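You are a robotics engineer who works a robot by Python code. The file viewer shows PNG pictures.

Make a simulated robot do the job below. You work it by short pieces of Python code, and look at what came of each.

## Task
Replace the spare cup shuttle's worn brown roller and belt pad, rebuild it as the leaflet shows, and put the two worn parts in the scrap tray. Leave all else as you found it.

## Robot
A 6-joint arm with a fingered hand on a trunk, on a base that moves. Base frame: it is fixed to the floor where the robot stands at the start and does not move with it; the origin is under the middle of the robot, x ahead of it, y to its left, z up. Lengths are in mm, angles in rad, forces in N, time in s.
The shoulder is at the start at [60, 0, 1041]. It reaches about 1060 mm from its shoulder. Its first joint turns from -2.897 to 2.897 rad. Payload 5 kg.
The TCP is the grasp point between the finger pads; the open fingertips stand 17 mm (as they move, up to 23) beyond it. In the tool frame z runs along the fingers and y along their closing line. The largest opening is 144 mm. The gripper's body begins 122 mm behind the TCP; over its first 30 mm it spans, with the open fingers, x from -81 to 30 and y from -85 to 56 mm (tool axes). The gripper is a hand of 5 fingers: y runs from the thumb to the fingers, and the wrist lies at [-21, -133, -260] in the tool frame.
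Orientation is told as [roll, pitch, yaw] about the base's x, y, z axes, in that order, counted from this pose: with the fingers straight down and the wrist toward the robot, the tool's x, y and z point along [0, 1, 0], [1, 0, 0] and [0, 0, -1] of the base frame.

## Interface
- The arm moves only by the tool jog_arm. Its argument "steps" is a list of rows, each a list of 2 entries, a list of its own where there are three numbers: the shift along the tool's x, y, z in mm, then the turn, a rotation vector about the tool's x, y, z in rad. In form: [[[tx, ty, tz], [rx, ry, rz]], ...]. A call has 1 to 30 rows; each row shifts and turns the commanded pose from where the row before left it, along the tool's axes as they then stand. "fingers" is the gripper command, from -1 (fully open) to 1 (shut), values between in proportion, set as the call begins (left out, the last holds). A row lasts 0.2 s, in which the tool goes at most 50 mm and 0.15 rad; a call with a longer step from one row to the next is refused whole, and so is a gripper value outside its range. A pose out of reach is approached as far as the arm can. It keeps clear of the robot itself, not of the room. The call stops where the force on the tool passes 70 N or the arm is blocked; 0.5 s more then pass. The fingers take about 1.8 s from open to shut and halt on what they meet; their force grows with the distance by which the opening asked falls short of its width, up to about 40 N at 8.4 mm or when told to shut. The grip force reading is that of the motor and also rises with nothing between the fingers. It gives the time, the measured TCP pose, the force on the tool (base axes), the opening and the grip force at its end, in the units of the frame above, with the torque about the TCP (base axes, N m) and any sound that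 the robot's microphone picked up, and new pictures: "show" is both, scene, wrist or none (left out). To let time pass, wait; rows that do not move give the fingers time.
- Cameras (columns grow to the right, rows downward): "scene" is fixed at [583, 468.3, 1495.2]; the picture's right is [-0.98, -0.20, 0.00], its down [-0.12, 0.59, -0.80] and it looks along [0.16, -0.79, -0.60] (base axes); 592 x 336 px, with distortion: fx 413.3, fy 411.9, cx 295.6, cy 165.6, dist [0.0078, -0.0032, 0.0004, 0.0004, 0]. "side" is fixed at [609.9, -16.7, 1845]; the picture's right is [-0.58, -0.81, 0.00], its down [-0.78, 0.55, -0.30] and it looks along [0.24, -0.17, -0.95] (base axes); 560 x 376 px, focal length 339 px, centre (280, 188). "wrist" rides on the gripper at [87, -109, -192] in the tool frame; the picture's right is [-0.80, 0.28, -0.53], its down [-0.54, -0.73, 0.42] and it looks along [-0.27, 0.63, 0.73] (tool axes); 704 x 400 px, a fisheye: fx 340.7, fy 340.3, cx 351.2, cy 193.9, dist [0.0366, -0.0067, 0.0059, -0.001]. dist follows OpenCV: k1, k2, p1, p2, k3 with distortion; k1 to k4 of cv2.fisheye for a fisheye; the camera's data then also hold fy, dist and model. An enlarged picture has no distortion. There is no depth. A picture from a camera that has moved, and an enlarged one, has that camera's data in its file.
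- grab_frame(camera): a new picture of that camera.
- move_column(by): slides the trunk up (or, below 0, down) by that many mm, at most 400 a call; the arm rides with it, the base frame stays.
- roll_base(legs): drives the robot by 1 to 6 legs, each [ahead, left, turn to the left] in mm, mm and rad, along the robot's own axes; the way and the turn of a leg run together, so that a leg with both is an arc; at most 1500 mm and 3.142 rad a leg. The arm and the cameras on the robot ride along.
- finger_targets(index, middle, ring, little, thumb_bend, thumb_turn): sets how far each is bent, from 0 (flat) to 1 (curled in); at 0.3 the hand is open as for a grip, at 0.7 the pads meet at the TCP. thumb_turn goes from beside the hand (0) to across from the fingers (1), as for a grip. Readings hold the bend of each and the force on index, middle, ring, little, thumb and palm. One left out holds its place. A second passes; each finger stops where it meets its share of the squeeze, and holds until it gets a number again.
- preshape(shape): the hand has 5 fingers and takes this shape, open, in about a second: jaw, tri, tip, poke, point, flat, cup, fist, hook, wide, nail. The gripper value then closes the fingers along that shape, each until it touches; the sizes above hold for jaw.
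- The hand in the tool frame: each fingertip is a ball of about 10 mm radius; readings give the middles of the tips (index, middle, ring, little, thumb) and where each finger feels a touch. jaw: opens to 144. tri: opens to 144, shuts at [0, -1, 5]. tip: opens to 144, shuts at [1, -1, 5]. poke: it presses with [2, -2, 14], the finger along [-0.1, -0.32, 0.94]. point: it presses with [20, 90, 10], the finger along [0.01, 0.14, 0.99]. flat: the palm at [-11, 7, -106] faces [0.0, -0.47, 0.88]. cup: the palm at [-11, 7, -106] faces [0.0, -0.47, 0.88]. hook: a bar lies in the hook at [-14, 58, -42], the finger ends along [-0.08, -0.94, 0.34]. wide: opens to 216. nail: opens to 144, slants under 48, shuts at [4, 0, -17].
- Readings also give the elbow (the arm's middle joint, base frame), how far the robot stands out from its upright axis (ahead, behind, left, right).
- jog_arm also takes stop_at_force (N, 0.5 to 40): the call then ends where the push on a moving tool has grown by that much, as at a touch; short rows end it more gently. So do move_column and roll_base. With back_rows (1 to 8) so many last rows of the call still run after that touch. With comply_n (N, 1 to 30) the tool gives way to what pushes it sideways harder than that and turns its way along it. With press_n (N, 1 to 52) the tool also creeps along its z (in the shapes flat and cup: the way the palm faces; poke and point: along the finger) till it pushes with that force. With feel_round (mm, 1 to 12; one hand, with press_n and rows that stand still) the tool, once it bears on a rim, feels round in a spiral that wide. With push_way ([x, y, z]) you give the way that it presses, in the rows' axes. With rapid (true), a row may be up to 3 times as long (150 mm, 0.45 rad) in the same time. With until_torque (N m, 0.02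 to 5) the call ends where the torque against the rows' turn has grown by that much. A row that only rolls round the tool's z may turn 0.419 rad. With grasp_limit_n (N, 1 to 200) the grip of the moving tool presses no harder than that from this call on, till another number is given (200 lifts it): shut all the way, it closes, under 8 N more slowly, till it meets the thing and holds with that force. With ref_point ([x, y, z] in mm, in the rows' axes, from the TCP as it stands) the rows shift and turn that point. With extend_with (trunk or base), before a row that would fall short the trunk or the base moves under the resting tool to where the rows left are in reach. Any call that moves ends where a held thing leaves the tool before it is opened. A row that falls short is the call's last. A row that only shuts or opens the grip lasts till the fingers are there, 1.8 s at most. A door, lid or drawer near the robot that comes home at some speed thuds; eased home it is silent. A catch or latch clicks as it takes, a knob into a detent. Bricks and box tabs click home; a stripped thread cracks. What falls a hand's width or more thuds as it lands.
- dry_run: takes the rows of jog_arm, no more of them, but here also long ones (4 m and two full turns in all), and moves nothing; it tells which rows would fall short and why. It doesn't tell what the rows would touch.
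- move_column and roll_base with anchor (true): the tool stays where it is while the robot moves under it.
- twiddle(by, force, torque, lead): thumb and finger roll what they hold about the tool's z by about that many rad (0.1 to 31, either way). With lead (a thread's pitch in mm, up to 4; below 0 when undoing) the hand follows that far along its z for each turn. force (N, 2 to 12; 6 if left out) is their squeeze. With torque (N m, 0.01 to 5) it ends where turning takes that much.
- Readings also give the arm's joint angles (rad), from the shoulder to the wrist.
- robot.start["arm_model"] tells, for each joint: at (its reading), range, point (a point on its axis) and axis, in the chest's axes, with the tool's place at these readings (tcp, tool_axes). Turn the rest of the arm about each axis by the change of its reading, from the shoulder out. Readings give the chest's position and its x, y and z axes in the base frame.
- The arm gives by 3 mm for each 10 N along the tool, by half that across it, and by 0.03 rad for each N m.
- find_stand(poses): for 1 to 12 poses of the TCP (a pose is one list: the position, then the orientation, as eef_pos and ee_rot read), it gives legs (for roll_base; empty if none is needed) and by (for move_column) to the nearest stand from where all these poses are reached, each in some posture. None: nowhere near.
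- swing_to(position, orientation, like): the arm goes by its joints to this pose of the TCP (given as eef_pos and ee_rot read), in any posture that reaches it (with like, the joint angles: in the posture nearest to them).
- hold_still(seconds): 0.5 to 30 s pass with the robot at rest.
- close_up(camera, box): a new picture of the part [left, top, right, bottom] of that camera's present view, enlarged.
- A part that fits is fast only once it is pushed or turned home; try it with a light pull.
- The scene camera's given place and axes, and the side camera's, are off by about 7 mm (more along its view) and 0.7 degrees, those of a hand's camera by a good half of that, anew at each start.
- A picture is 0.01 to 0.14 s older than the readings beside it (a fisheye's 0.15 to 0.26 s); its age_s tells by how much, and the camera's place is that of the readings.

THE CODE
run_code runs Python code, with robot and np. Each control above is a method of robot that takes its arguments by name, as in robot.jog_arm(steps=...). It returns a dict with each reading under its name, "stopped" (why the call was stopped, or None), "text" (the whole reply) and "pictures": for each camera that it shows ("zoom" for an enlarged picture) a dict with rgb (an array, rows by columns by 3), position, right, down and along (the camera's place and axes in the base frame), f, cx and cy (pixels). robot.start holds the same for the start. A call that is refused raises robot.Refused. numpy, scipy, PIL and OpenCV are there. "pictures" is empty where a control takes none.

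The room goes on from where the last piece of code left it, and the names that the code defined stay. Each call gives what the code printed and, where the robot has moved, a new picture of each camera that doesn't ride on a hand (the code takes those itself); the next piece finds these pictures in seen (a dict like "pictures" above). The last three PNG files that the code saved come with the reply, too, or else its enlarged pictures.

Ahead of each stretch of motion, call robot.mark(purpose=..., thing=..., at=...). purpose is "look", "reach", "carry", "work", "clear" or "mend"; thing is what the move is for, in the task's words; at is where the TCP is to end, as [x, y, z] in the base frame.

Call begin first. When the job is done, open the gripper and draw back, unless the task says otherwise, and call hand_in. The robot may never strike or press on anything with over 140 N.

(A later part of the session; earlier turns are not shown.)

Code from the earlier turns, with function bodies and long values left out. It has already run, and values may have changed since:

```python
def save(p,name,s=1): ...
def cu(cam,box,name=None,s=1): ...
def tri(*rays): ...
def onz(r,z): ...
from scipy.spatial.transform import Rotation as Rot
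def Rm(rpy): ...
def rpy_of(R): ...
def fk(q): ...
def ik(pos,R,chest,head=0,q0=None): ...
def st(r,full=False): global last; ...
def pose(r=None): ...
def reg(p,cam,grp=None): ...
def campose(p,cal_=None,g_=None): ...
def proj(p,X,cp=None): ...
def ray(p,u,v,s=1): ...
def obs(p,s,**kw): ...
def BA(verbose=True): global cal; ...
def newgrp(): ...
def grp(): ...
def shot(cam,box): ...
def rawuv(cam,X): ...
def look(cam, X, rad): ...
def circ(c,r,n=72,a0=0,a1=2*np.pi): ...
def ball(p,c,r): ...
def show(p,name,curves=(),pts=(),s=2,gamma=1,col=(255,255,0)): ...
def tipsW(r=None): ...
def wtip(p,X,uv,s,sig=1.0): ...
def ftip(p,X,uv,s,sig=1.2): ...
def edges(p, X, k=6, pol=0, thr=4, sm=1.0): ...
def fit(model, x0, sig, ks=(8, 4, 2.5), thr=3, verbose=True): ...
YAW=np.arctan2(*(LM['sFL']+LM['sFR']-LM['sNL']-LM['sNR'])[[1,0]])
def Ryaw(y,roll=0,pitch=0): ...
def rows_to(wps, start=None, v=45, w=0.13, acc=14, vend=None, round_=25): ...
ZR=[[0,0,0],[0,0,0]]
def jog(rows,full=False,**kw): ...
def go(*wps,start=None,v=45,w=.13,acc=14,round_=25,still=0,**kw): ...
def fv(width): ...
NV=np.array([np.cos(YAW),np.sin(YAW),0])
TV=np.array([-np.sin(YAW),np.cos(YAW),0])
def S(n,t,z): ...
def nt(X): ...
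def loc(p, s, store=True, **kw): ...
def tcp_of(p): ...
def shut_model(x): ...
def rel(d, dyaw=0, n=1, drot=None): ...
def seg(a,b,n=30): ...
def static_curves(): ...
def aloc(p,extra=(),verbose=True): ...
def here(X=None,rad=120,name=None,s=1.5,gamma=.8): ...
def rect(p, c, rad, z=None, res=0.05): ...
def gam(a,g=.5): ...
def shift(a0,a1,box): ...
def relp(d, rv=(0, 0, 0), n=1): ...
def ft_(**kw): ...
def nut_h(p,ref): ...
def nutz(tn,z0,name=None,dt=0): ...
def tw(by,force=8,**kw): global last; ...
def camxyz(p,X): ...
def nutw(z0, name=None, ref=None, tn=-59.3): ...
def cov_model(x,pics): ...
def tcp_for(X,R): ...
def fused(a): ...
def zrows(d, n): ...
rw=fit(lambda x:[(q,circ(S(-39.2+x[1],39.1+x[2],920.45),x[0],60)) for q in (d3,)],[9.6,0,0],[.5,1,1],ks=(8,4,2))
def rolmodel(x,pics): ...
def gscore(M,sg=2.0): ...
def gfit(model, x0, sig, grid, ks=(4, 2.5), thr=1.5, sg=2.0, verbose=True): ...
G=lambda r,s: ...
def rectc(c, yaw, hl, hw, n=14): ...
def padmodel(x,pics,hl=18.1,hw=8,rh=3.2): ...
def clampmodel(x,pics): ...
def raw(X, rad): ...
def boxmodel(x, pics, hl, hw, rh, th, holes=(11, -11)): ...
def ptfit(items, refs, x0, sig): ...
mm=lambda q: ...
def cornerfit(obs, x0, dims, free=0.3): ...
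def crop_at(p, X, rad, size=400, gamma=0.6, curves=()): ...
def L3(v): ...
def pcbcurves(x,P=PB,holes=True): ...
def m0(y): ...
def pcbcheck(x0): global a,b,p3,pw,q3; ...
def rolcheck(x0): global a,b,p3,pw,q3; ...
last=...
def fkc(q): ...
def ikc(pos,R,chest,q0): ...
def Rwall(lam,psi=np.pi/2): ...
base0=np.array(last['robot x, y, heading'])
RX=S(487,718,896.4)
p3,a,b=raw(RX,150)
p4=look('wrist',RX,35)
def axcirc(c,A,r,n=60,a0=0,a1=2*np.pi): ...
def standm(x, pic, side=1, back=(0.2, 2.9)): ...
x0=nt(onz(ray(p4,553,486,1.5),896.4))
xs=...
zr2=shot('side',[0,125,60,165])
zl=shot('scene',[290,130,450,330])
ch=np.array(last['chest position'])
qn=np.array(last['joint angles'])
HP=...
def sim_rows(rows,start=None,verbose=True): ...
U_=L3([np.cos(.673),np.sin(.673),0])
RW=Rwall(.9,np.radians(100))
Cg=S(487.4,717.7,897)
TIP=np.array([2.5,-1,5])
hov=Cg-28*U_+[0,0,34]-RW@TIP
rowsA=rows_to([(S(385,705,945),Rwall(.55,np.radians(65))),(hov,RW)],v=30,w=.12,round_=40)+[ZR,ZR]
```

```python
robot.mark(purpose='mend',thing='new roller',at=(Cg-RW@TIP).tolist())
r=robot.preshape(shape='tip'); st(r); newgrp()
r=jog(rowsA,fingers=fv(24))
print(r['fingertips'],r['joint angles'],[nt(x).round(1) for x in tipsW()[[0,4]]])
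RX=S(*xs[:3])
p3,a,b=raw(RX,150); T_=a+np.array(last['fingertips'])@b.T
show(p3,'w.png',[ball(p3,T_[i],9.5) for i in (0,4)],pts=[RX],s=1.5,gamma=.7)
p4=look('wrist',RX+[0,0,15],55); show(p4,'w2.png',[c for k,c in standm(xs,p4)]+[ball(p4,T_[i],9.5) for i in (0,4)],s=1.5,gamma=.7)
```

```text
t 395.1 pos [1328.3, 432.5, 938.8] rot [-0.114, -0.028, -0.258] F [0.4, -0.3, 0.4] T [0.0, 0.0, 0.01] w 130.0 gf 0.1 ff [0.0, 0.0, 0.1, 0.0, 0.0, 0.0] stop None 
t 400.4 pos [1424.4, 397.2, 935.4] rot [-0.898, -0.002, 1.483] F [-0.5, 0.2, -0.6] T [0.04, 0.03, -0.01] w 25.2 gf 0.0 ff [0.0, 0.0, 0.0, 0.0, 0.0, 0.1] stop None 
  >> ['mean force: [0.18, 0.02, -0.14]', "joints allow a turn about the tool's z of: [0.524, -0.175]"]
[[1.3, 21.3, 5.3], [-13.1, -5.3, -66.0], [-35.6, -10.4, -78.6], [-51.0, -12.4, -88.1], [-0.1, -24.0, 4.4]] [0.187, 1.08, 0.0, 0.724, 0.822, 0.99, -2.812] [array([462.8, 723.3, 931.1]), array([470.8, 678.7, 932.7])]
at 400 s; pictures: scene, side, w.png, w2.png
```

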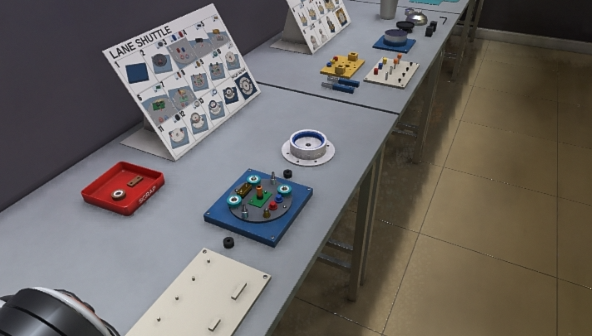

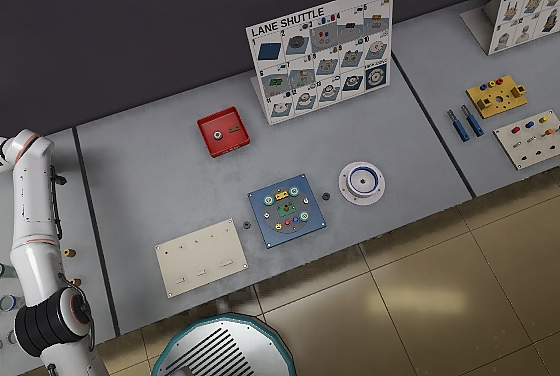

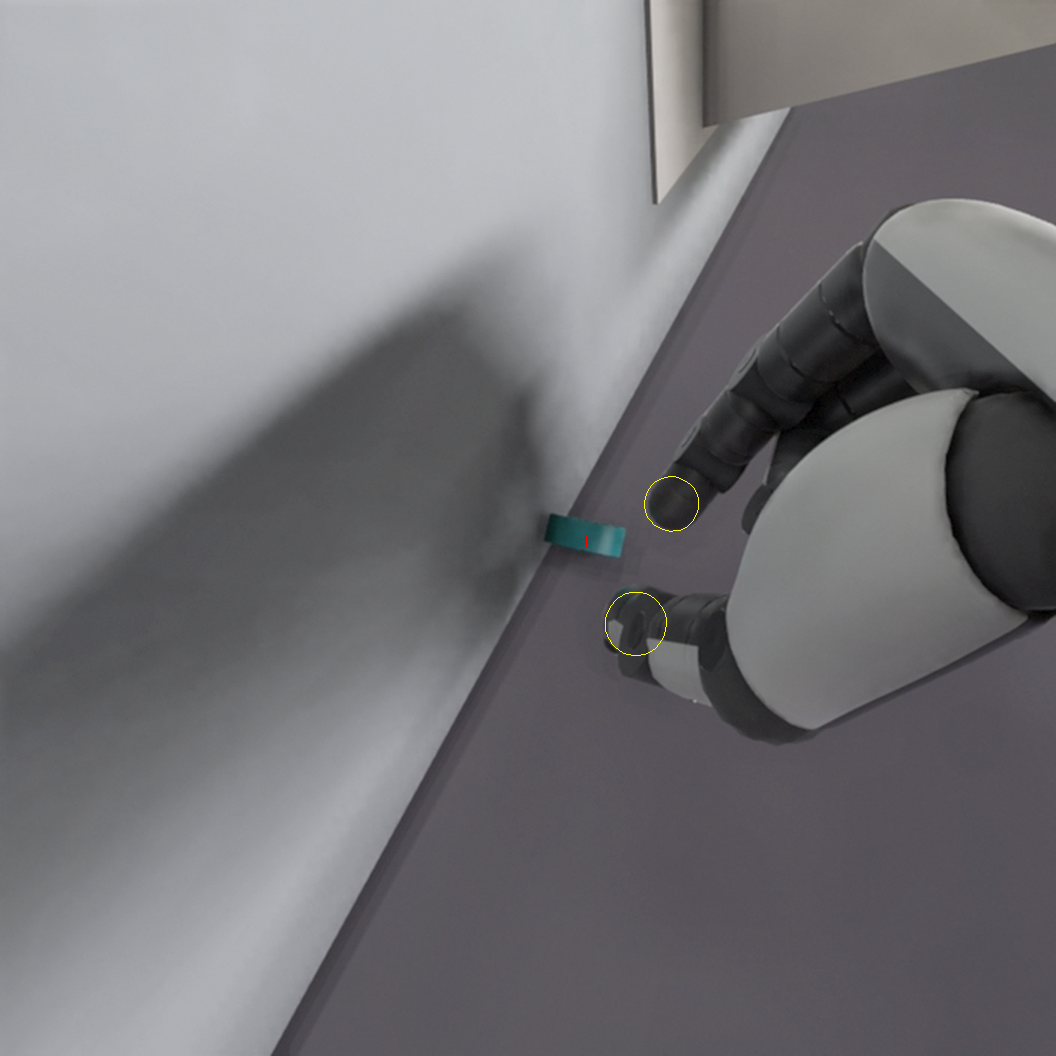

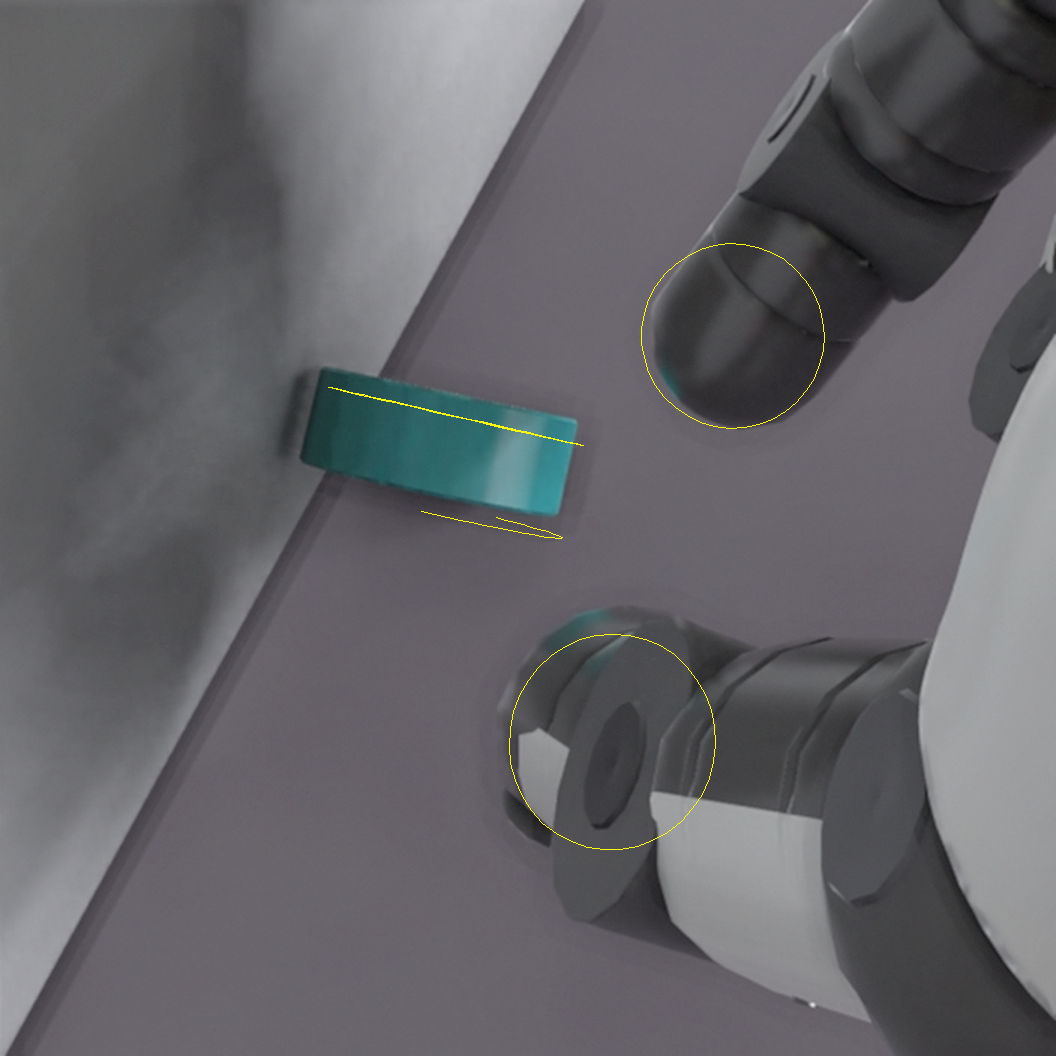

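```python
def edgeon(x,pic):
    A=(np.cos(x[3])*TV-np.sin(x[3])*NV); c=S(*x[:3]); o=campose(pic)[0]; v=c-o; v-=A*(v@A); D=np.linalg.norm(v); v/=D; u=np.cross(A,v)
    al=np.arcsin(15/D); out=[]
    for s_ in (1,-1):
        P_=c+15*(s_*u*np.cos(al)-v*np.sin(al)); out.append((pic,seg(P_-4*A,P_+4*A,14)))
        th=np.linspace(-1.2,1.2,24)[:,None]; out.append((pic,c+s_*5.25*A+14.9*(-v*np.cos(th)+u*np.sin(th))))
    return out
xo=gfit(lambda x:edgeon(x,p4),[489,722.2,896,.673],[4,4,2,.01],{1:np.arange(-2,2.1,.5),2:np.arange(-2,2.1,.5)},ks=(6,3),sg=3)
for uv in [(585,0),(383,368),(326,474),(8,1050)]: print('edge',nt(onz(ray(p4,*uv,1.5),xo[2]-15)))
A_=(np.cos(.673)*TV-np.sin(.673)*NV)
Tm=(T_[0]+T_[4])/2
print('pinch mid',nt(Tm),'axial offset',(Tm-S(*xo[:3]))@A_,'along',(Tm-S(*xo[:3]))@U_, 'tips axial',[(T_[i]-S(*xo[:3]))@A_ for i in(0,4)])
print(nt(a),nt(pose()[0]))
show(p4,'w2.png',[c for k,c in edgeon(xo,p4)]+[ball(p4,T_[i],9.5) for i in (0,4)],s=1.5,gamma=.7)
```

```text
fit [489.164 722.236 895.034   0.683] n 76 med 0.18 sd [0.703 0.532 0.297 0.015]
edge [498.518 812.926 880.034]
edge [498.471 738.271 880.034]
edge [498.742 721.194 880.034]
edge [498.289 648.029 880.034]
pinch mid [467.374 701.136 931.054] axial offset -2.917021829665739 along -30.190730137881054 tips axial [np.float64(16.962343279631373), np.float64(-22.79638693896285)]
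[463.781 701.884 934.551] [463.185 701.72  935.4  ]
at 400 s; pictures: w2.png
```

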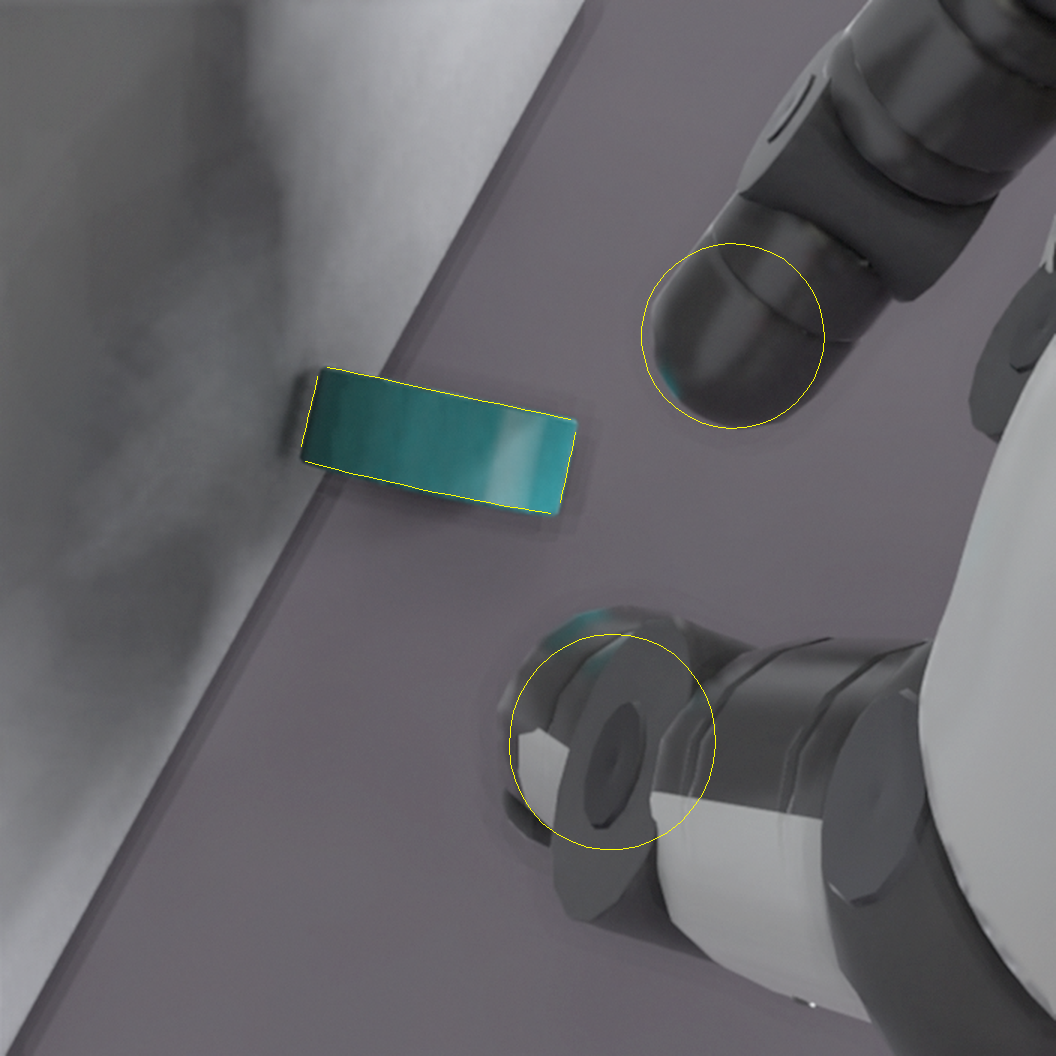

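```python
def relw(D,n=1): return relp((D@NV,D@TV,D[2]),n=n)
rows=relw(2.3*A_+8*U_+np.array([0,0,-9.]),3)+relw(16.3*U_+np.array([0,0,-25.5]),7)+[ZR]
r=jog(rows,stop_at_force=2.5)
def wallcheck(x0):
    global p4,a,b,T_
    p4,a,b=raw(S(*x0[:3]),55); T_=a+np.array(last['fingertips'])@b.T; Tm=(T_[0]+T_[4])/2
    show(p4,'w2.png',[c for k,c in edgeon(x0,p4)]+[ball(p4,T_[i],9.5) for i in (0,4)],s=1.5,gamma=.7)
    print('pinch mid',nt(Tm),'axial',(Tm-S(*x0[:3]))@A_,'along',(Tm-S(*x0[:3]))@U_,last['fingertips'],last['joint angles'])
wallcheck(xo)
```

```text
t 403.1 pos [1446.3, 407.8, 900.4] rot [-0.898, -0.002, 1.483] F [0.0, 0.1, 0.6] T [-0.02, -0.02, -0.04] w 25.2 gf 0.0 ff [0.0, 0.0, 0.1, 0.0, 0.0, 0.1] stop None 
  >> ["joints allow a turn about the tool's z of: [0.524, 0.0]"]
pinch mid [485.068 716.875 896.667] axial -1.6386445631252144 along -6.544872470604983 [[1.3, 21.3, 5.3], [-13.1, -5.3, -66.0], [-35.6, -10.4, -78.6], [-51.0, -12.4, -88.1], [-0.1, -24.0, 4.4]] [0.166, 1.241, 0.0, 0.513, 0.775, 0.997, -2.742]
at 403 s; pictures: scene, side, w2.png
```

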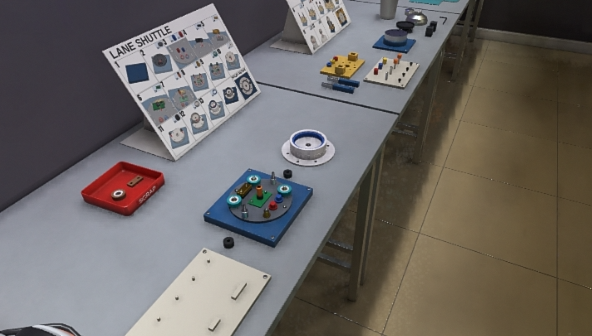

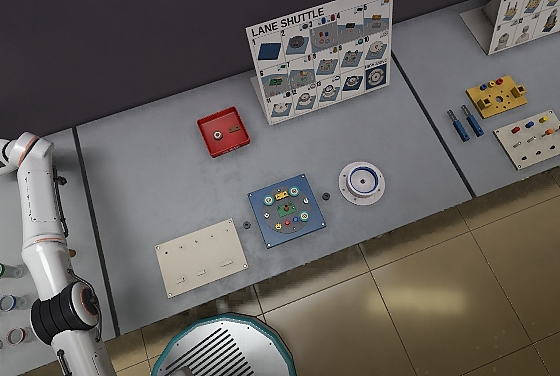

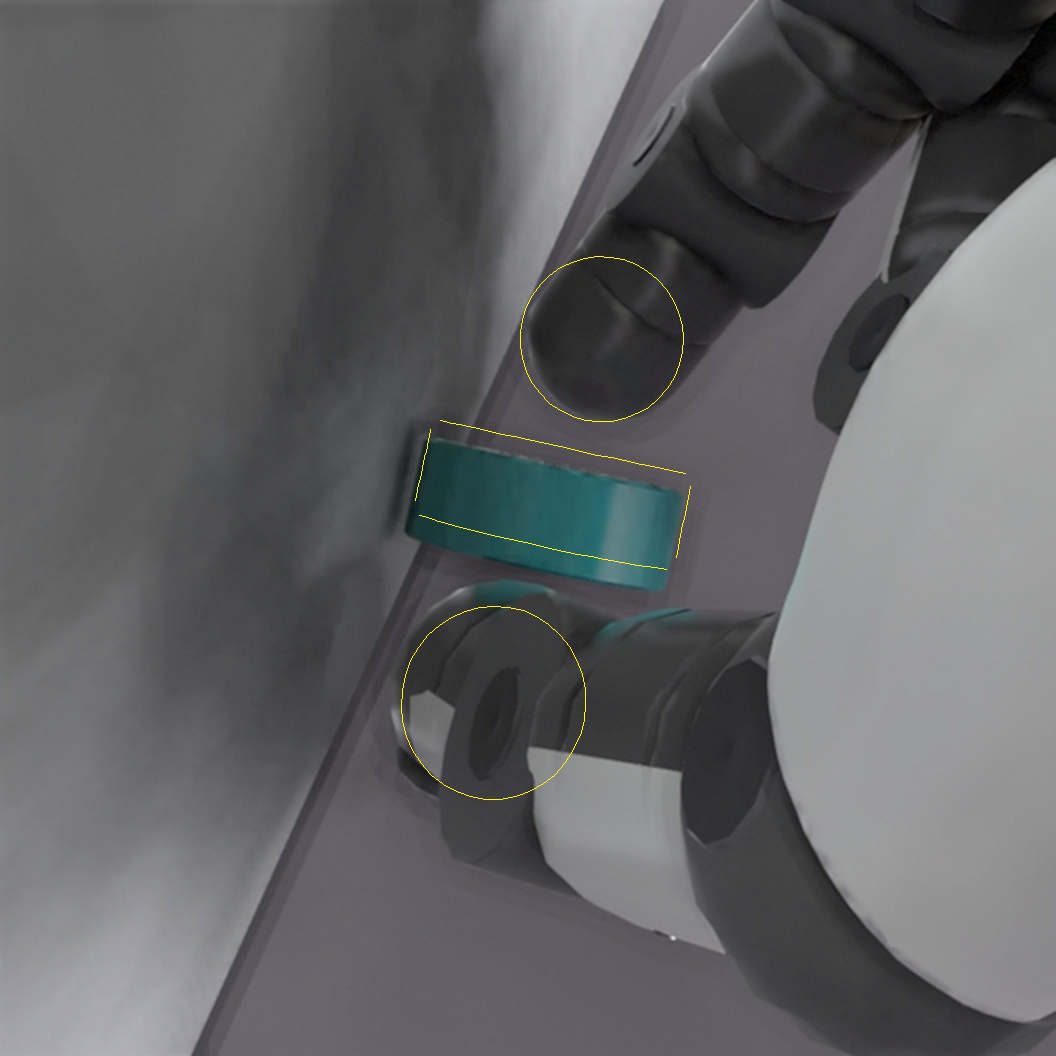

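```python
xo2=gfit(lambda x:edgeon(x,p4),[490.4,720.6,894.4,.675],[4,4,2,.01],{1:np.arange(-2,2.1,.5),2:np.arange(-2,2.1,.5)},ks=(6,3),sg=3)
for uv in [(645,0),(466,438),(419,546),(192,1050)]: print('edge',nt(onz(ray(p4,*uv,1.5),xo2[2]-15)))
c_=S(*xo2[:3]); print([( (T_[i]-c_)@A_,(T_[i]-c_)@U_,(T_[i]-c_)[2],(T_[i]-c_)@NV) for i in(0,4)])
```

```text
fit [490.784 720.468 894.409   0.668] n 76 med 0.3 sd [0.674 0.499 0.202 0.015]
edge [491.387 815.053 879.409]
edge [498.865 734.942 879.409]
edge [499.411 718.517 879.409]
edge [499.397 657.005 879.409]
[(np.float64(20.633779237016395), np.float64(4.144973537601414), np.float64(1.4421307331617754), np.float64(-9.620566099629086)), (np.float64(-19.126961092250784), np.float64(-17.56406889950911), np.float64(3.073389428867813), np.float64(-1.811817043771885))]
at 403 s; pictures: none, as the robot has not moved
```

```python
r=jog(relw(2.0*U_-.6*A_+np.array([0,0,-1.2]),2),stop_at_force=2)
r=jog([ZR]*4,fingers=1,grasp_limit_n=5)
wallcheck(xo2)
```

```text
t 403.9 pos [1448.5, 409.1, 900.0] rot [-0.896, -0.002, 1.482] F [0.1, 1.0, 0.4] T [0.03, 0.01, 0.0] w 25.2 gf 0.1 ff [0.0, 0.0, 0.1, 0.1, 0.0, 0.1] stop None 
  >> ["joints allow a turn about the tool's z of: [0.524, 0.0]"]
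t 405.8 pos [1448.5, 409.0, 900.0] rot [-0.899, 0.0, 1.482] F [0.5, -0.2, 0.0] T [0.02, 0.0, 0.0] w 5.6 gf 5.1 ff [5.4, 0.0, 0.0, 0.0, 4.8, 0.0] stop None 
  >> ['mean force: [-0.13, 0.04, -0.04]', 'touch: [[2.6, 4.3, 3.6], -, -, -, [1.3, -7.0, 1.8]]', "joints allow a turn about the tool's z of: [0.524, 0.0]"]
pinch mid [486.111 716.248 895.185] axial -0.38801918063106733 along -6.284570099698381 [[2.5, 10.0, 5.9], [-13.0, -5.0, -79.0], [-35.4, -8.2, -88.7], [-51.7, -8.7, -97.0], [0.2, -15.9, 4.1]] [0.166, 1.26, 0.0, 0.482, 0.763, 1.005, -2.73]
at 406 s; pictures: scene, side, w2.png
```

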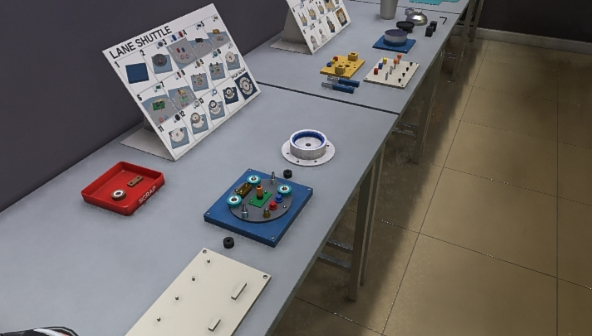

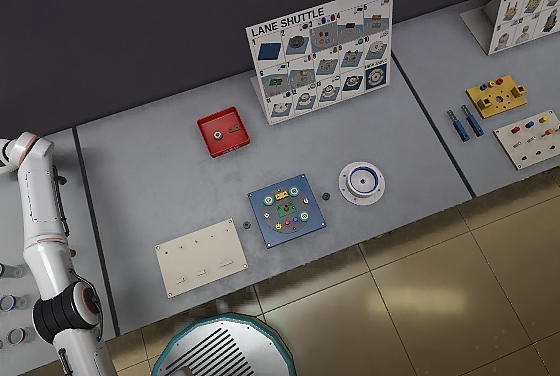

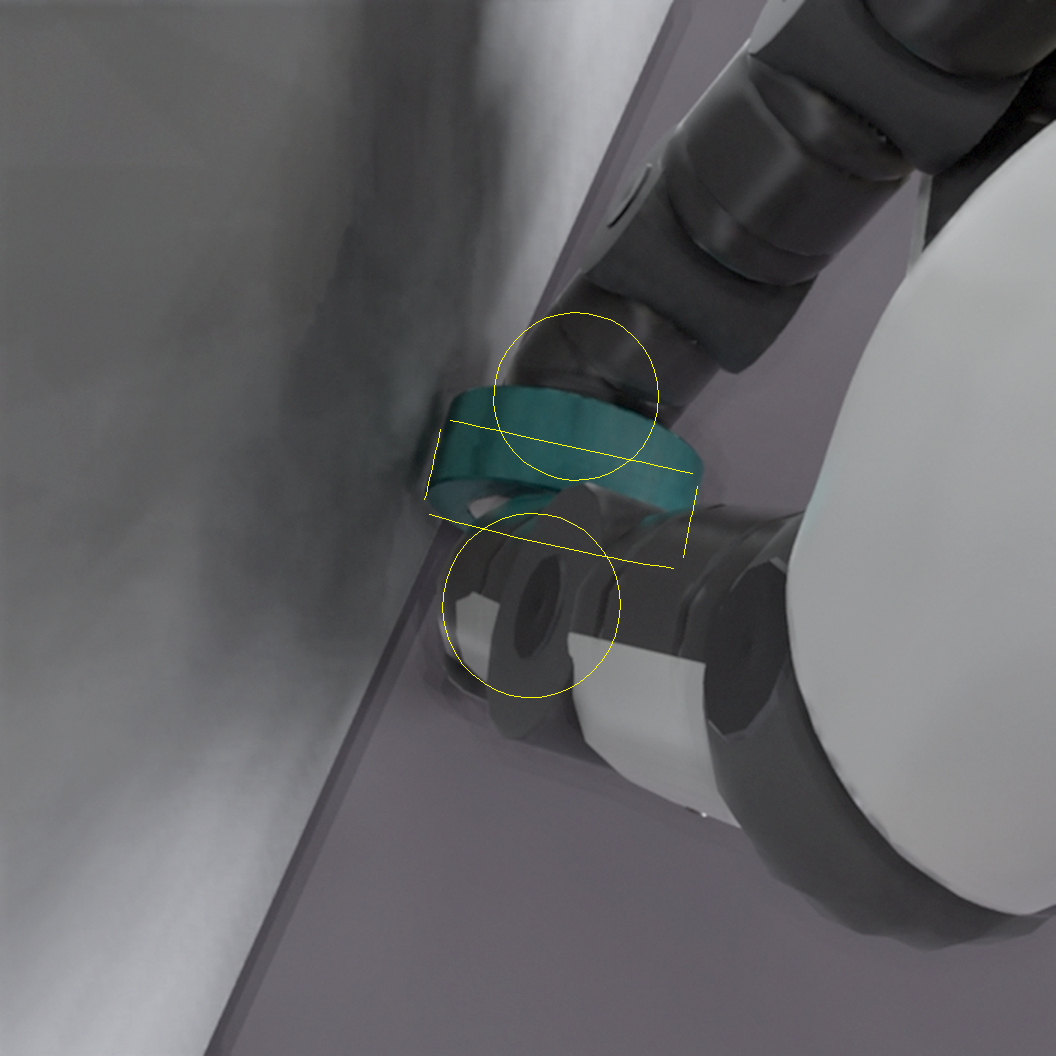

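```python
robot.mark(purpose='mend',thing='new roller',at=S(360,711,925).tolist())
r=jog(relp((-3,-1,3))+relp((-27,-6,9),n=3)+[ZR,ZR])
p4,a,b=raw(pose()[0],55); T_=a+np.array(last['fingertips'])@b.T
show(p4,'w2.png',[ball(p4,T_[i],9.5) for i in (0,4)],s=1.5,gamma=.6); print(last['fingertips'],last['joint angles'])
```

```text
t 407.2 pos [1416.8, 408.8, 911.3] rot [-0.899, 0.0, 1.482] F [0.7, -0.4, -0.4] T [0.0, 0.01, 0.01] w 5.6 gf 4.8 ff [5.4, 0.1, 0.0, 0.0, 4.9, 0.0] stop None 
  >> ['mean force: [-0.53, 0.02, -0.39]', 'touch: [[2.4, 4.0, 2.7], -, -, -, [0.4, -7.0, 2.2]]', "joints allow a turn about the tool's z of: [0.349, -0.349]"]
[[2.5, 10.0, 5.9], [-12.0, -4.0, -81.2], [-35.8, -6.5, -90.3], [-52.1, -9.2, -97.4], [0.2, -15.9, 4.1]] [0.171, 1.052, 0.0, 0.836, 0.908, 0.929, -2.887]
at 407 s; pictures: scene, side, w2.png
```

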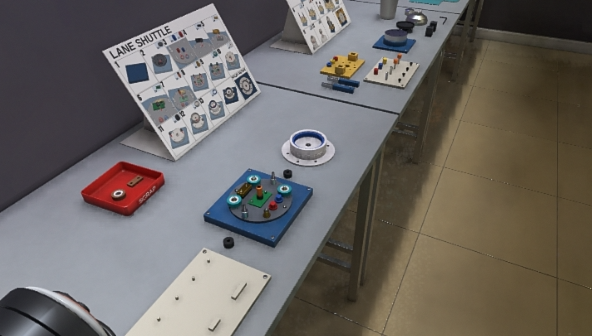

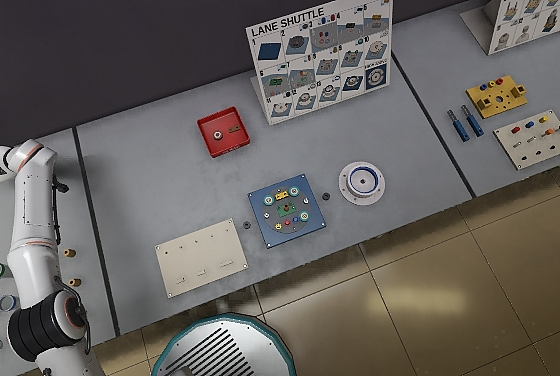

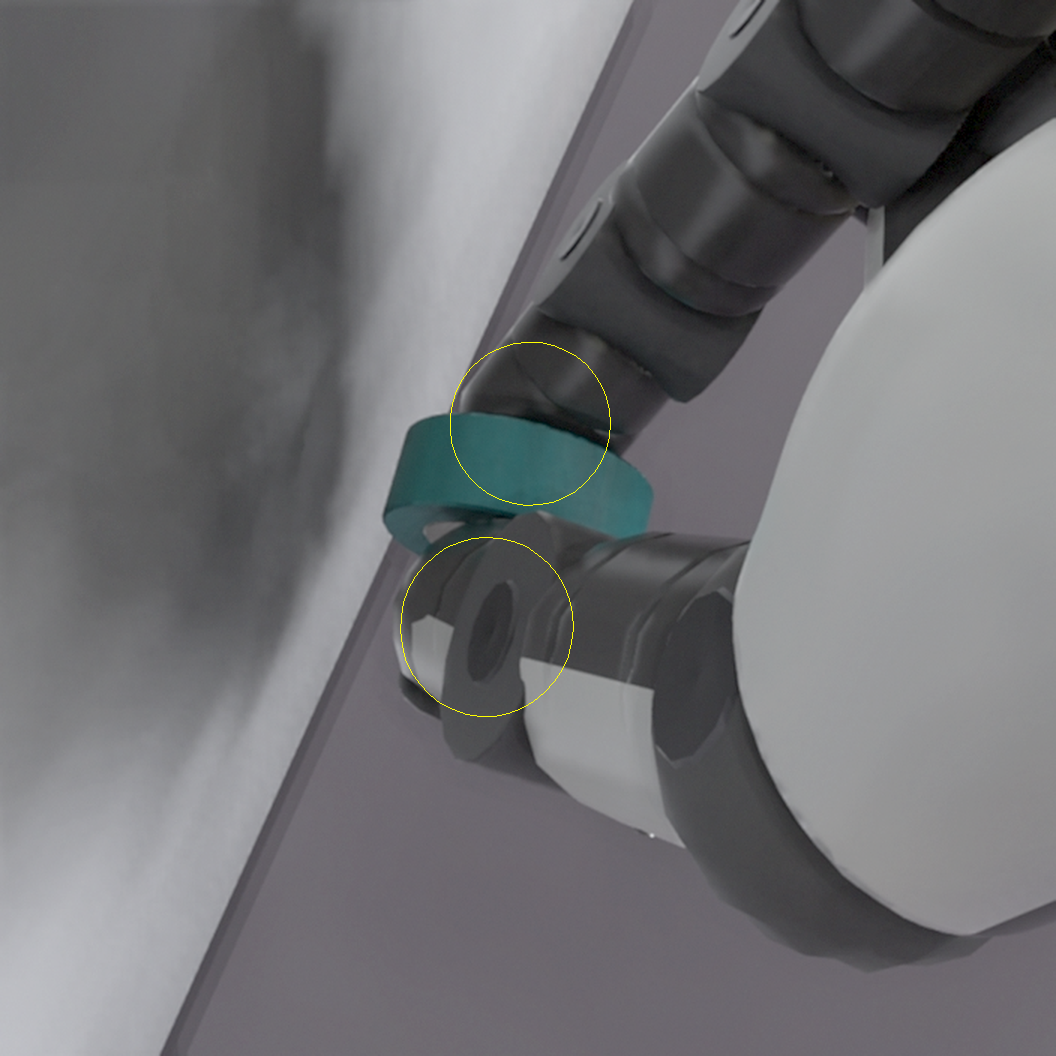

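```python
RP=Rm([0,-.45,YAW])
rowsB=rows_to([(S(395,690,935),Rwall(.55,np.radians(62))),(S(235,604,935),RP)],v=30,w=.12,round_=45)+[ZR]
sim_rows(rowsB); print(len(rowsB),robot.dry_run(steps=rowsB)['text'][:100])
```

```text
[450. 710. 912.] [ 0.17  1.03  0.    0.87  0.91  0.89 -2.85] 0.0 max n 459.0 min z 892.0
[443. 707. 915.] [ 0.15  0.98  0.    0.94  0.91  0.81 -2.74] 0.0 max n 452.0 min z 895.0
[434. 704. 919.] [ 0.13  0.92  0.    1.01  0.89  0.72 -2.57] 0.0 max n 451.0 min z 898.0
[425. 701. 923.] [ 0.11  0.88  0.    1.06  0.82  0.64 -2.37] 0.0 max n 449.0 min z 901.0
[415. 697. 927.] [ 0.09  0.84  0.    1.09  0.7   0.58 -2.13] 0.0 max n 448.0 min z 905.0
[406. 694. 930.] [ 0.07  0.82  0.    1.1   0.53  0.55 -1.85] 0.0 max n 445.0 min z 909.0
[395. 689. 933.] [ 0.06  0.78  0.    1.15  0.41  0.51 -1.62] 0.0 max n 439.0 min z 912.0
[380. 682. 935.] [ 0.06  0.72  0.    1.24  0.42  0.43 -1.48] 0.0 max n 428.0 min z 912.0
[364. 673. 935.] [ 0.06  0.65  0.    1.38  0.57  0.31 -1.48] 0.0 max n 413.0 min z 911.0
[348. 665. 935.] [ 0.07  0.59  0.    1.49  0.81  0.21 -1.57] 0.0 max n 397.0 min z 909.0
[332. 656. 935.] [ 0.07  0.53  0.    1.6   1.28  0.12 -1.89] 0.0 max n 379.0 min z 908.0
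[316. 648. 935.] [ 0.07  0.48  0.    1.7   2.21  0.1  -2.71] 0.0 max n 360.0 min z 907.0
[300. 639. 935.] [ 0.08  0.44  0.    1.77  2.59  0.13 -3.  ] 5.1 max n 340.0 min z 907.0
[284. 631. 935.] [ 0.1   0.4   0.    1.84  2.68  0.16 -3.  ] 12.5 max n 320.0 min z 906.0
[268. 622. 935.] [ 0.11  0.36  0.    1.91  2.76  0.2  -3.  ] 18.9 max n 305.0 min z 906.0
[252. 613. 935.] [ 0.13  0.31  0.    1.98  2.84  0.24 -3.  ] 24.4 max n 292.0 min z 907.0
[240. 607. 935.] [ 0.15  0.28  0.    2.05  2.86  0.32 -3.  ] 28.9 max n 281.0 min z 907.0
[235. 604. 935.] [ 0.15  0.27  0.    2.07  2.86  0.32 -2.98] 31.1 max n 277.0 min z 908.0
[235. 604. 935.] [ 0.15  0.27  0.    2.07  2.86  0.32 -2.98] 31.1 max n 277.0 min z 908.0
19 would fall short: row 13, 14, 15, 16, 17 (row 13: joint 6 at its end (1 is at the shoulder); short b
at 407 s; pictures: scene, side
```

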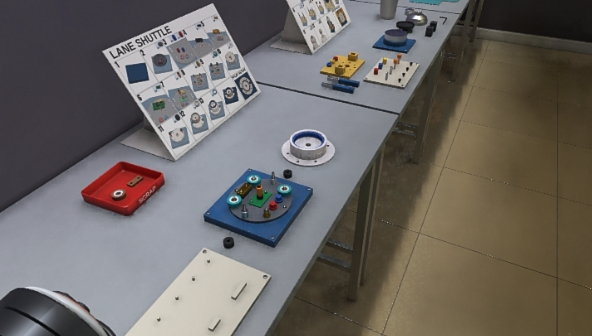

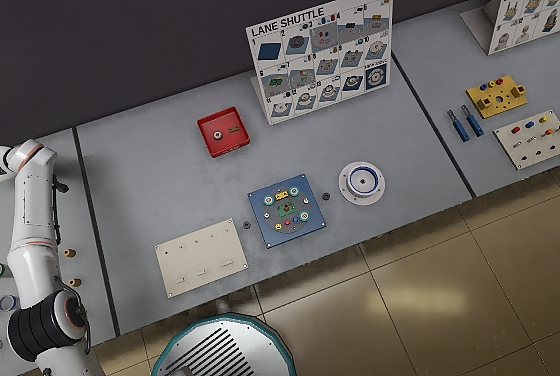

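```python
RP=Rm([0,.45,YAW])
rowsB=rows_to([(S(385,690,935),Rwall(.55,np.radians(62))),(S(225,604,935),RP)],v=30,w=.12,round_=45)+[ZR]
sim_rows(rowsB); dr=robot.dry_run(steps=rowsB)['text']; print(len(rowsB),dr[:100])
if dr.startswith('every row'):
    robot.mark(purpose='mend',thing='new roller',at=S(156,150,905).tolist())
    r=jog(rowsB)
    p4,a,b=raw(pose()[0],55); show(p4,'w2.png',s=1.2,gamma=.6); print(last['fingertips'],last['joint angles'])
```

```text
[450. 710. 912.] [ 0.17  1.03  0.    0.87  0.91  0.89 -2.85] 0.0 max n 459.0 min z 892.0
[441. 707. 915.] [ 0.15  0.97  0.    0.95  0.92  0.81 -2.75] 0.0 max n 450.0 min z 895.0
[431. 704. 919.] [ 0.13  0.91  0.    1.03  0.9   0.71 -2.59] 0.0 max n 447.0 min z 898.0
[420. 701. 923.] [ 0.11  0.86  0.    1.09  0.84  0.63 -2.4 ] 0.0 max n 445.0 min z 901.0
[409. 698. 926.] [ 0.09  0.82  0.    1.13  0.73  0.57 -2.16] 0.0 max n 441.0 min z 905.0
[399. 694. 930.] [ 0.07  0.79  0.    1.15  0.56  0.53 -1.88] 0.0 max n 437.0 min z 909.0
[387. 690. 933.] [ 0.05  0.77  0.    1.16  0.38  0.52 -1.61] 0.0 max n 433.0 min z 912.0
[375. 684. 935.] [ 0.04  0.75  0.    1.17  0.21  0.55 -1.36] 0.0 max n 430.0 min z 914.0
[362. 678. 935.] [ 0.04  0.73  0.    1.17  0.07  0.59 -1.15] 0.0 max n 428.0 min z 915.0
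[348. 670. 935.] [ 0.03  0.72  0.    1.18 -0.03  0.64 -0.98] 0.0 max n 424.0 min z 916.0
[335. 663. 935.] [ 0.03  0.71  0.    1.18 -0.12  0.71 -0.84] 0.0 max n 418.0 min z 915.0
[321. 656. 935.] [ 0.03  0.7   0.    1.17 -0.19  0.78 -0.72] 0.0 max n 412.0 min z 914.0
[308. 648. 935.] [ 0.04  0.7   0.    1.16 -0.25  0.86 -0.62] 0.0 max n 404.0 min z 914.0
[294. 641. 935.] [ 0.04  0.69  0.    1.15 -0.29  0.94 -0.53] 0.0 max n 394.0 min z 913.0
[280. 634. 935.] [ 0.05  0.69  0.    1.14 -0.33  1.02 -0.45] 0.0 max n 383.0 min z 912.0
[267. 627. 935.] [ 0.06  0.69  0.    1.13 -0.36  1.1  -0.39] 0.0 max n 371.0 min z 911.0
[253. 619. 935.] [ 0.08  0.69  0.    1.13 -0.38  1.18 -0.33] 0.0 max n 357.0 min z 910.0
[240. 612. 935.] [ 0.09  0.7   0.    1.12 -0.39  1.26 -0.27] 0.0 max n 341.0 min z 909.0
[229. 606. 935.] [ 0.11  0.7   0.    1.12 -0.4   1.31 -0.23] 0.0 max n 328.0 min z 908.0
[225. 604. 935.] [ 0.11  0.7   0.    1.12 -0.41  1.33 -0.22] 0.0 max n 322.0 min z 908.0
[225. 604. 935.] [ 0.11  0.7   0.    1.12 -0.41  1.33 -0.22] 0.0 max n 322.0 min z 908.0
21 every row is in reach
fingertips at the last pose, as now bent (base frame): [[1176.0, 365.0, 925.0]
t 411.7 pos [1169.9, 366.4, 934.9] rot [0.004, 0.45, -0.261] F [-0.3, 0.6, -0.4] T [-0.03, -0.02, 0.03] w 3.8 gf 4.7 ff [5.3, 0.0, 0.0, 0.1, 5.3, 0.0] stop None 
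  >> ['touch: [[2.2, 3.9, 4.6], -, -, -, [0.5, -6.8, 2.6]]', "joints allow a turn about the tool's z of: [1.047, -1.222]"]
[[1.7, 9.2, 6.4], [-12.0, -4.0, -81.2], [-35.8, -6.5, -90.3], [-52.1, -9.2, -97.4], [0.7, -14.3, 4.2]] [0.108, 0.693, 0.0, 1.117, -0.407, 1.342, -0.22]
at 412 s; pictures: scene, side, w2.png
```

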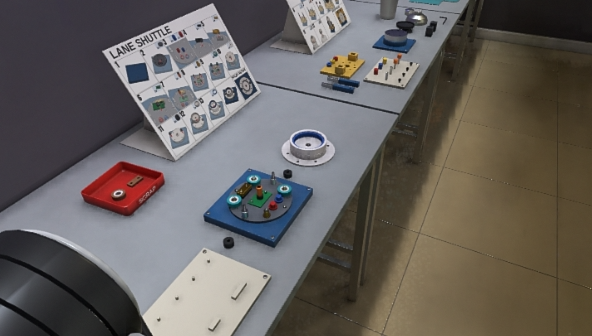

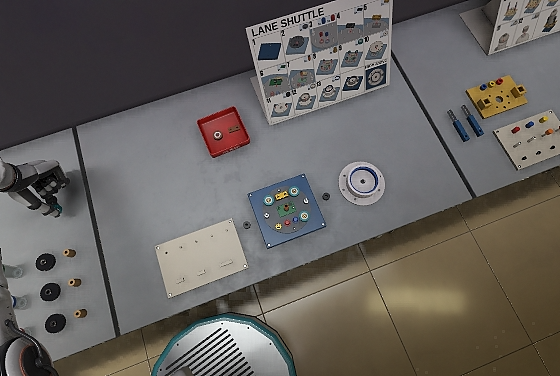

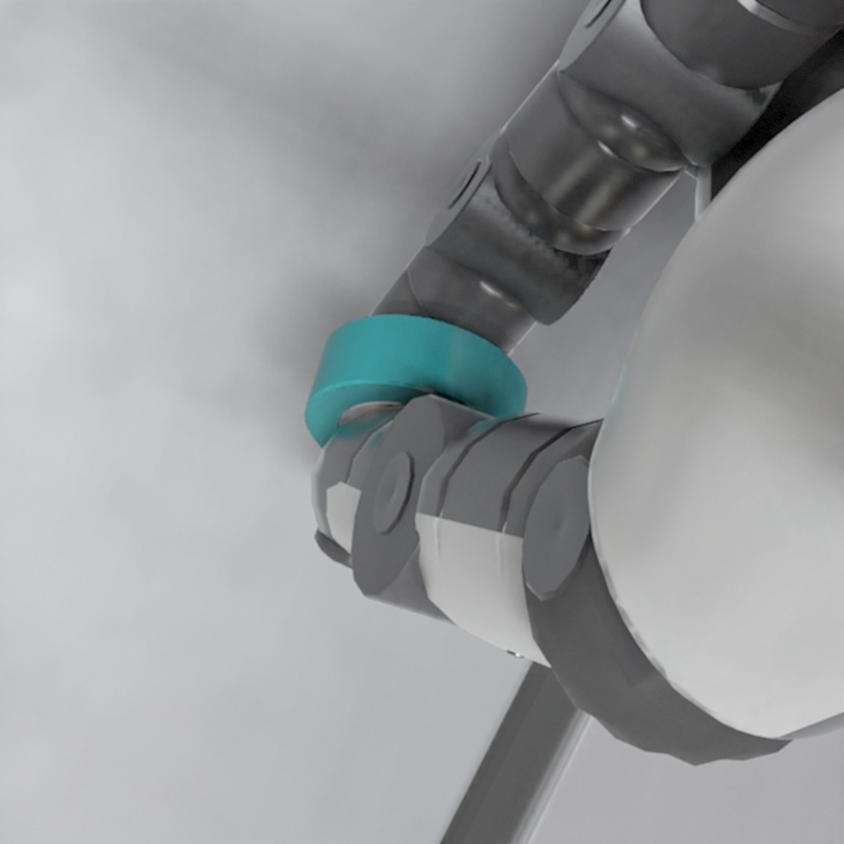

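```python
bx=np.array(last['robot x, y, heading']); d=base0[:2]-bx[:2]; hd=bx[2]
leg=[float(d[0]*np.cos(hd)+d[1]*np.sin(hd)),float(-d[0]*np.sin(hd)+d[1]*np.cos(hd)),0.]
r=robot.roll_base(legs=[leg]); st(r); newgrp(); print(r['robot x, y, heading'],nt(pose()[0]),r['fingertips'])
tp,Rp=pose()
q3=look('scene',tp+[0,0,-5],50); show(q3,'s.png',s=1.5,gamma=.6)
p4,a,b=raw(tp,55); show(p4,'w2.png',s=1.2,gamma=.6)
```

```text
t 414.6 pos [983.4, -51.3, 935.3] rot [-0.002, 0.451, -0.259] F [0.0, 0.3, -0.4] T [-0.01, -0.01, 0.02] w 3.7 gf 5.0 ff [5.2, 0.1, 0.0, 0.1, 5.1, 0.0] stop None 
[249.7, -0.6, -0.002] [152.666 154.719 935.3  ] [[2.1, 10.2, 5.9], [-12.0, -4.0, -81.2], [-35.8, -6.5, -90.3], [-52.1, -9.2, -97.4], [0.7, -14.3, 4.2]]
at 415 s; pictures: scene, side, s.png, w2.png
```

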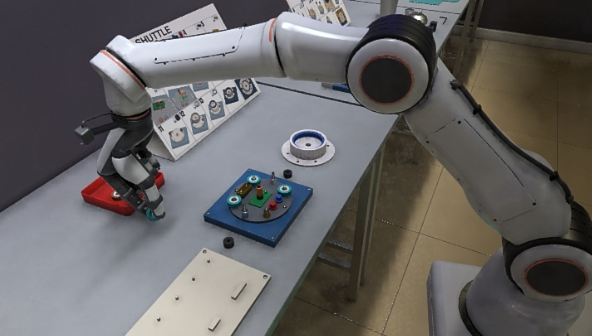

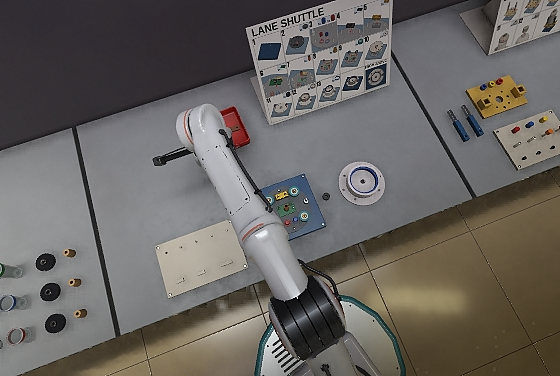

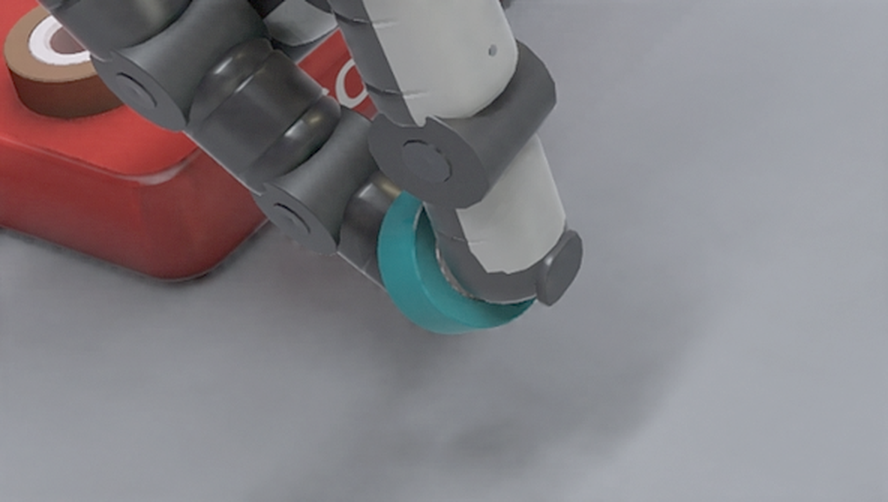

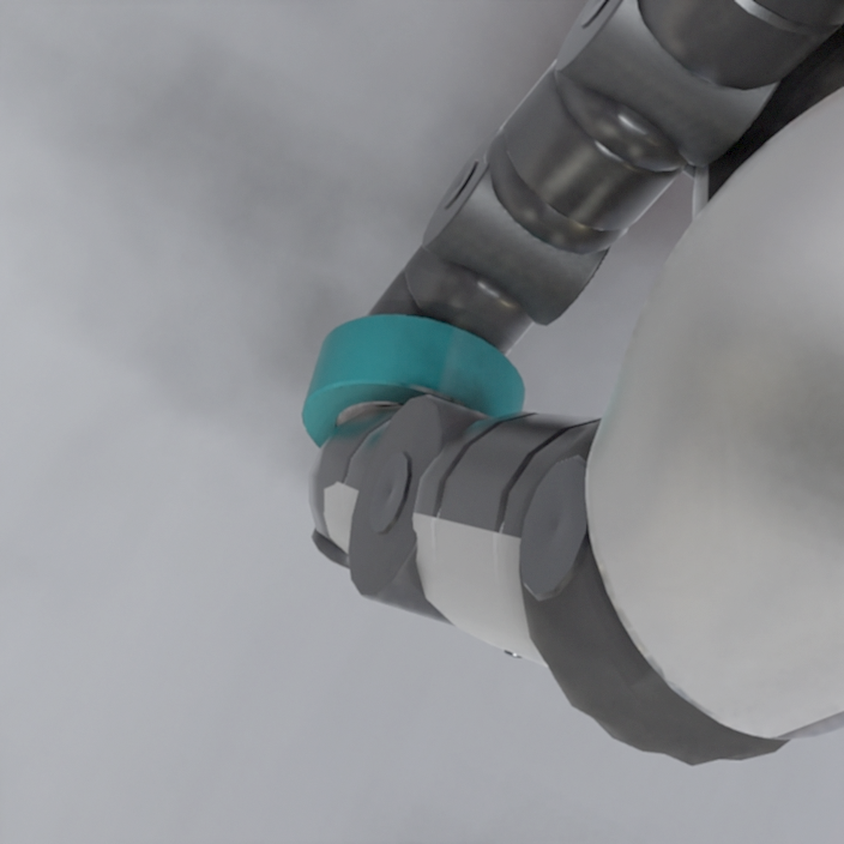

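```python
def heldm(x):
    A=Rot.from_rotvec(x[3]*TV+np.array([0,0,x[4]])).as_matrix()@NV; c=S(*x[:3])
    return A,c
def vis_arc(pic,c,A,r,n=72):
    C=axcirc(c,A,r,n); return C
c0=tp+Rp@np.array([1,-2,5]); 
def hm(x):
    A,c=heldm(x); out=[]
    for pic in (q3,p4):
        o=campose(pic)[0]
        for s_ in (1,-1):
            C=axcirc(c+s_*5.25*A,A,14.9,72); face=((o-c)@A*s_>5.25); vis=face|(((C-c-s_*5.25*A)*(o-C)).sum(1)>0)
            left=(C-c)@TV>-3
            idx=np.where(vis&left)[0]
            for sg_ in np.split(idx,np.where(np.diff(idx)>1)[0]+1):
                if len(sg_)>3: out.append((pic,C[sg_]))
    return out
x0=[*nt(c0),.45,0]
best=max(((gscore(hm(np.array(x0)+[dn,dt,dz,dp,dy]),3),dn,dt,dz,dp,dy) for dn in(-2,0,2) for dt in(-2,0,2) for dz in(-2,0,2) for dp in(-.2,-.1,0,.1,.2) for dy in(-.2,-.1,0,.1,.2))); print(best)
xh=np.array(x0)+best[1:]
show(q3,'s.png',[c for k,c in hm(xh) if k is q3],s=1.5,gamma=.6); show(p4,'w2.png',[c for k,c in hm(xh) if k is p4],s=1.2,gamma=.6); print(xh)
```

```text
(np.float64(297.4658037260656), 2, -2, -2, 0, 0.2)
[150.684 153.702 929.67    0.45    0.2  ]
at 415 s; pictures: s.png, w2.png
```

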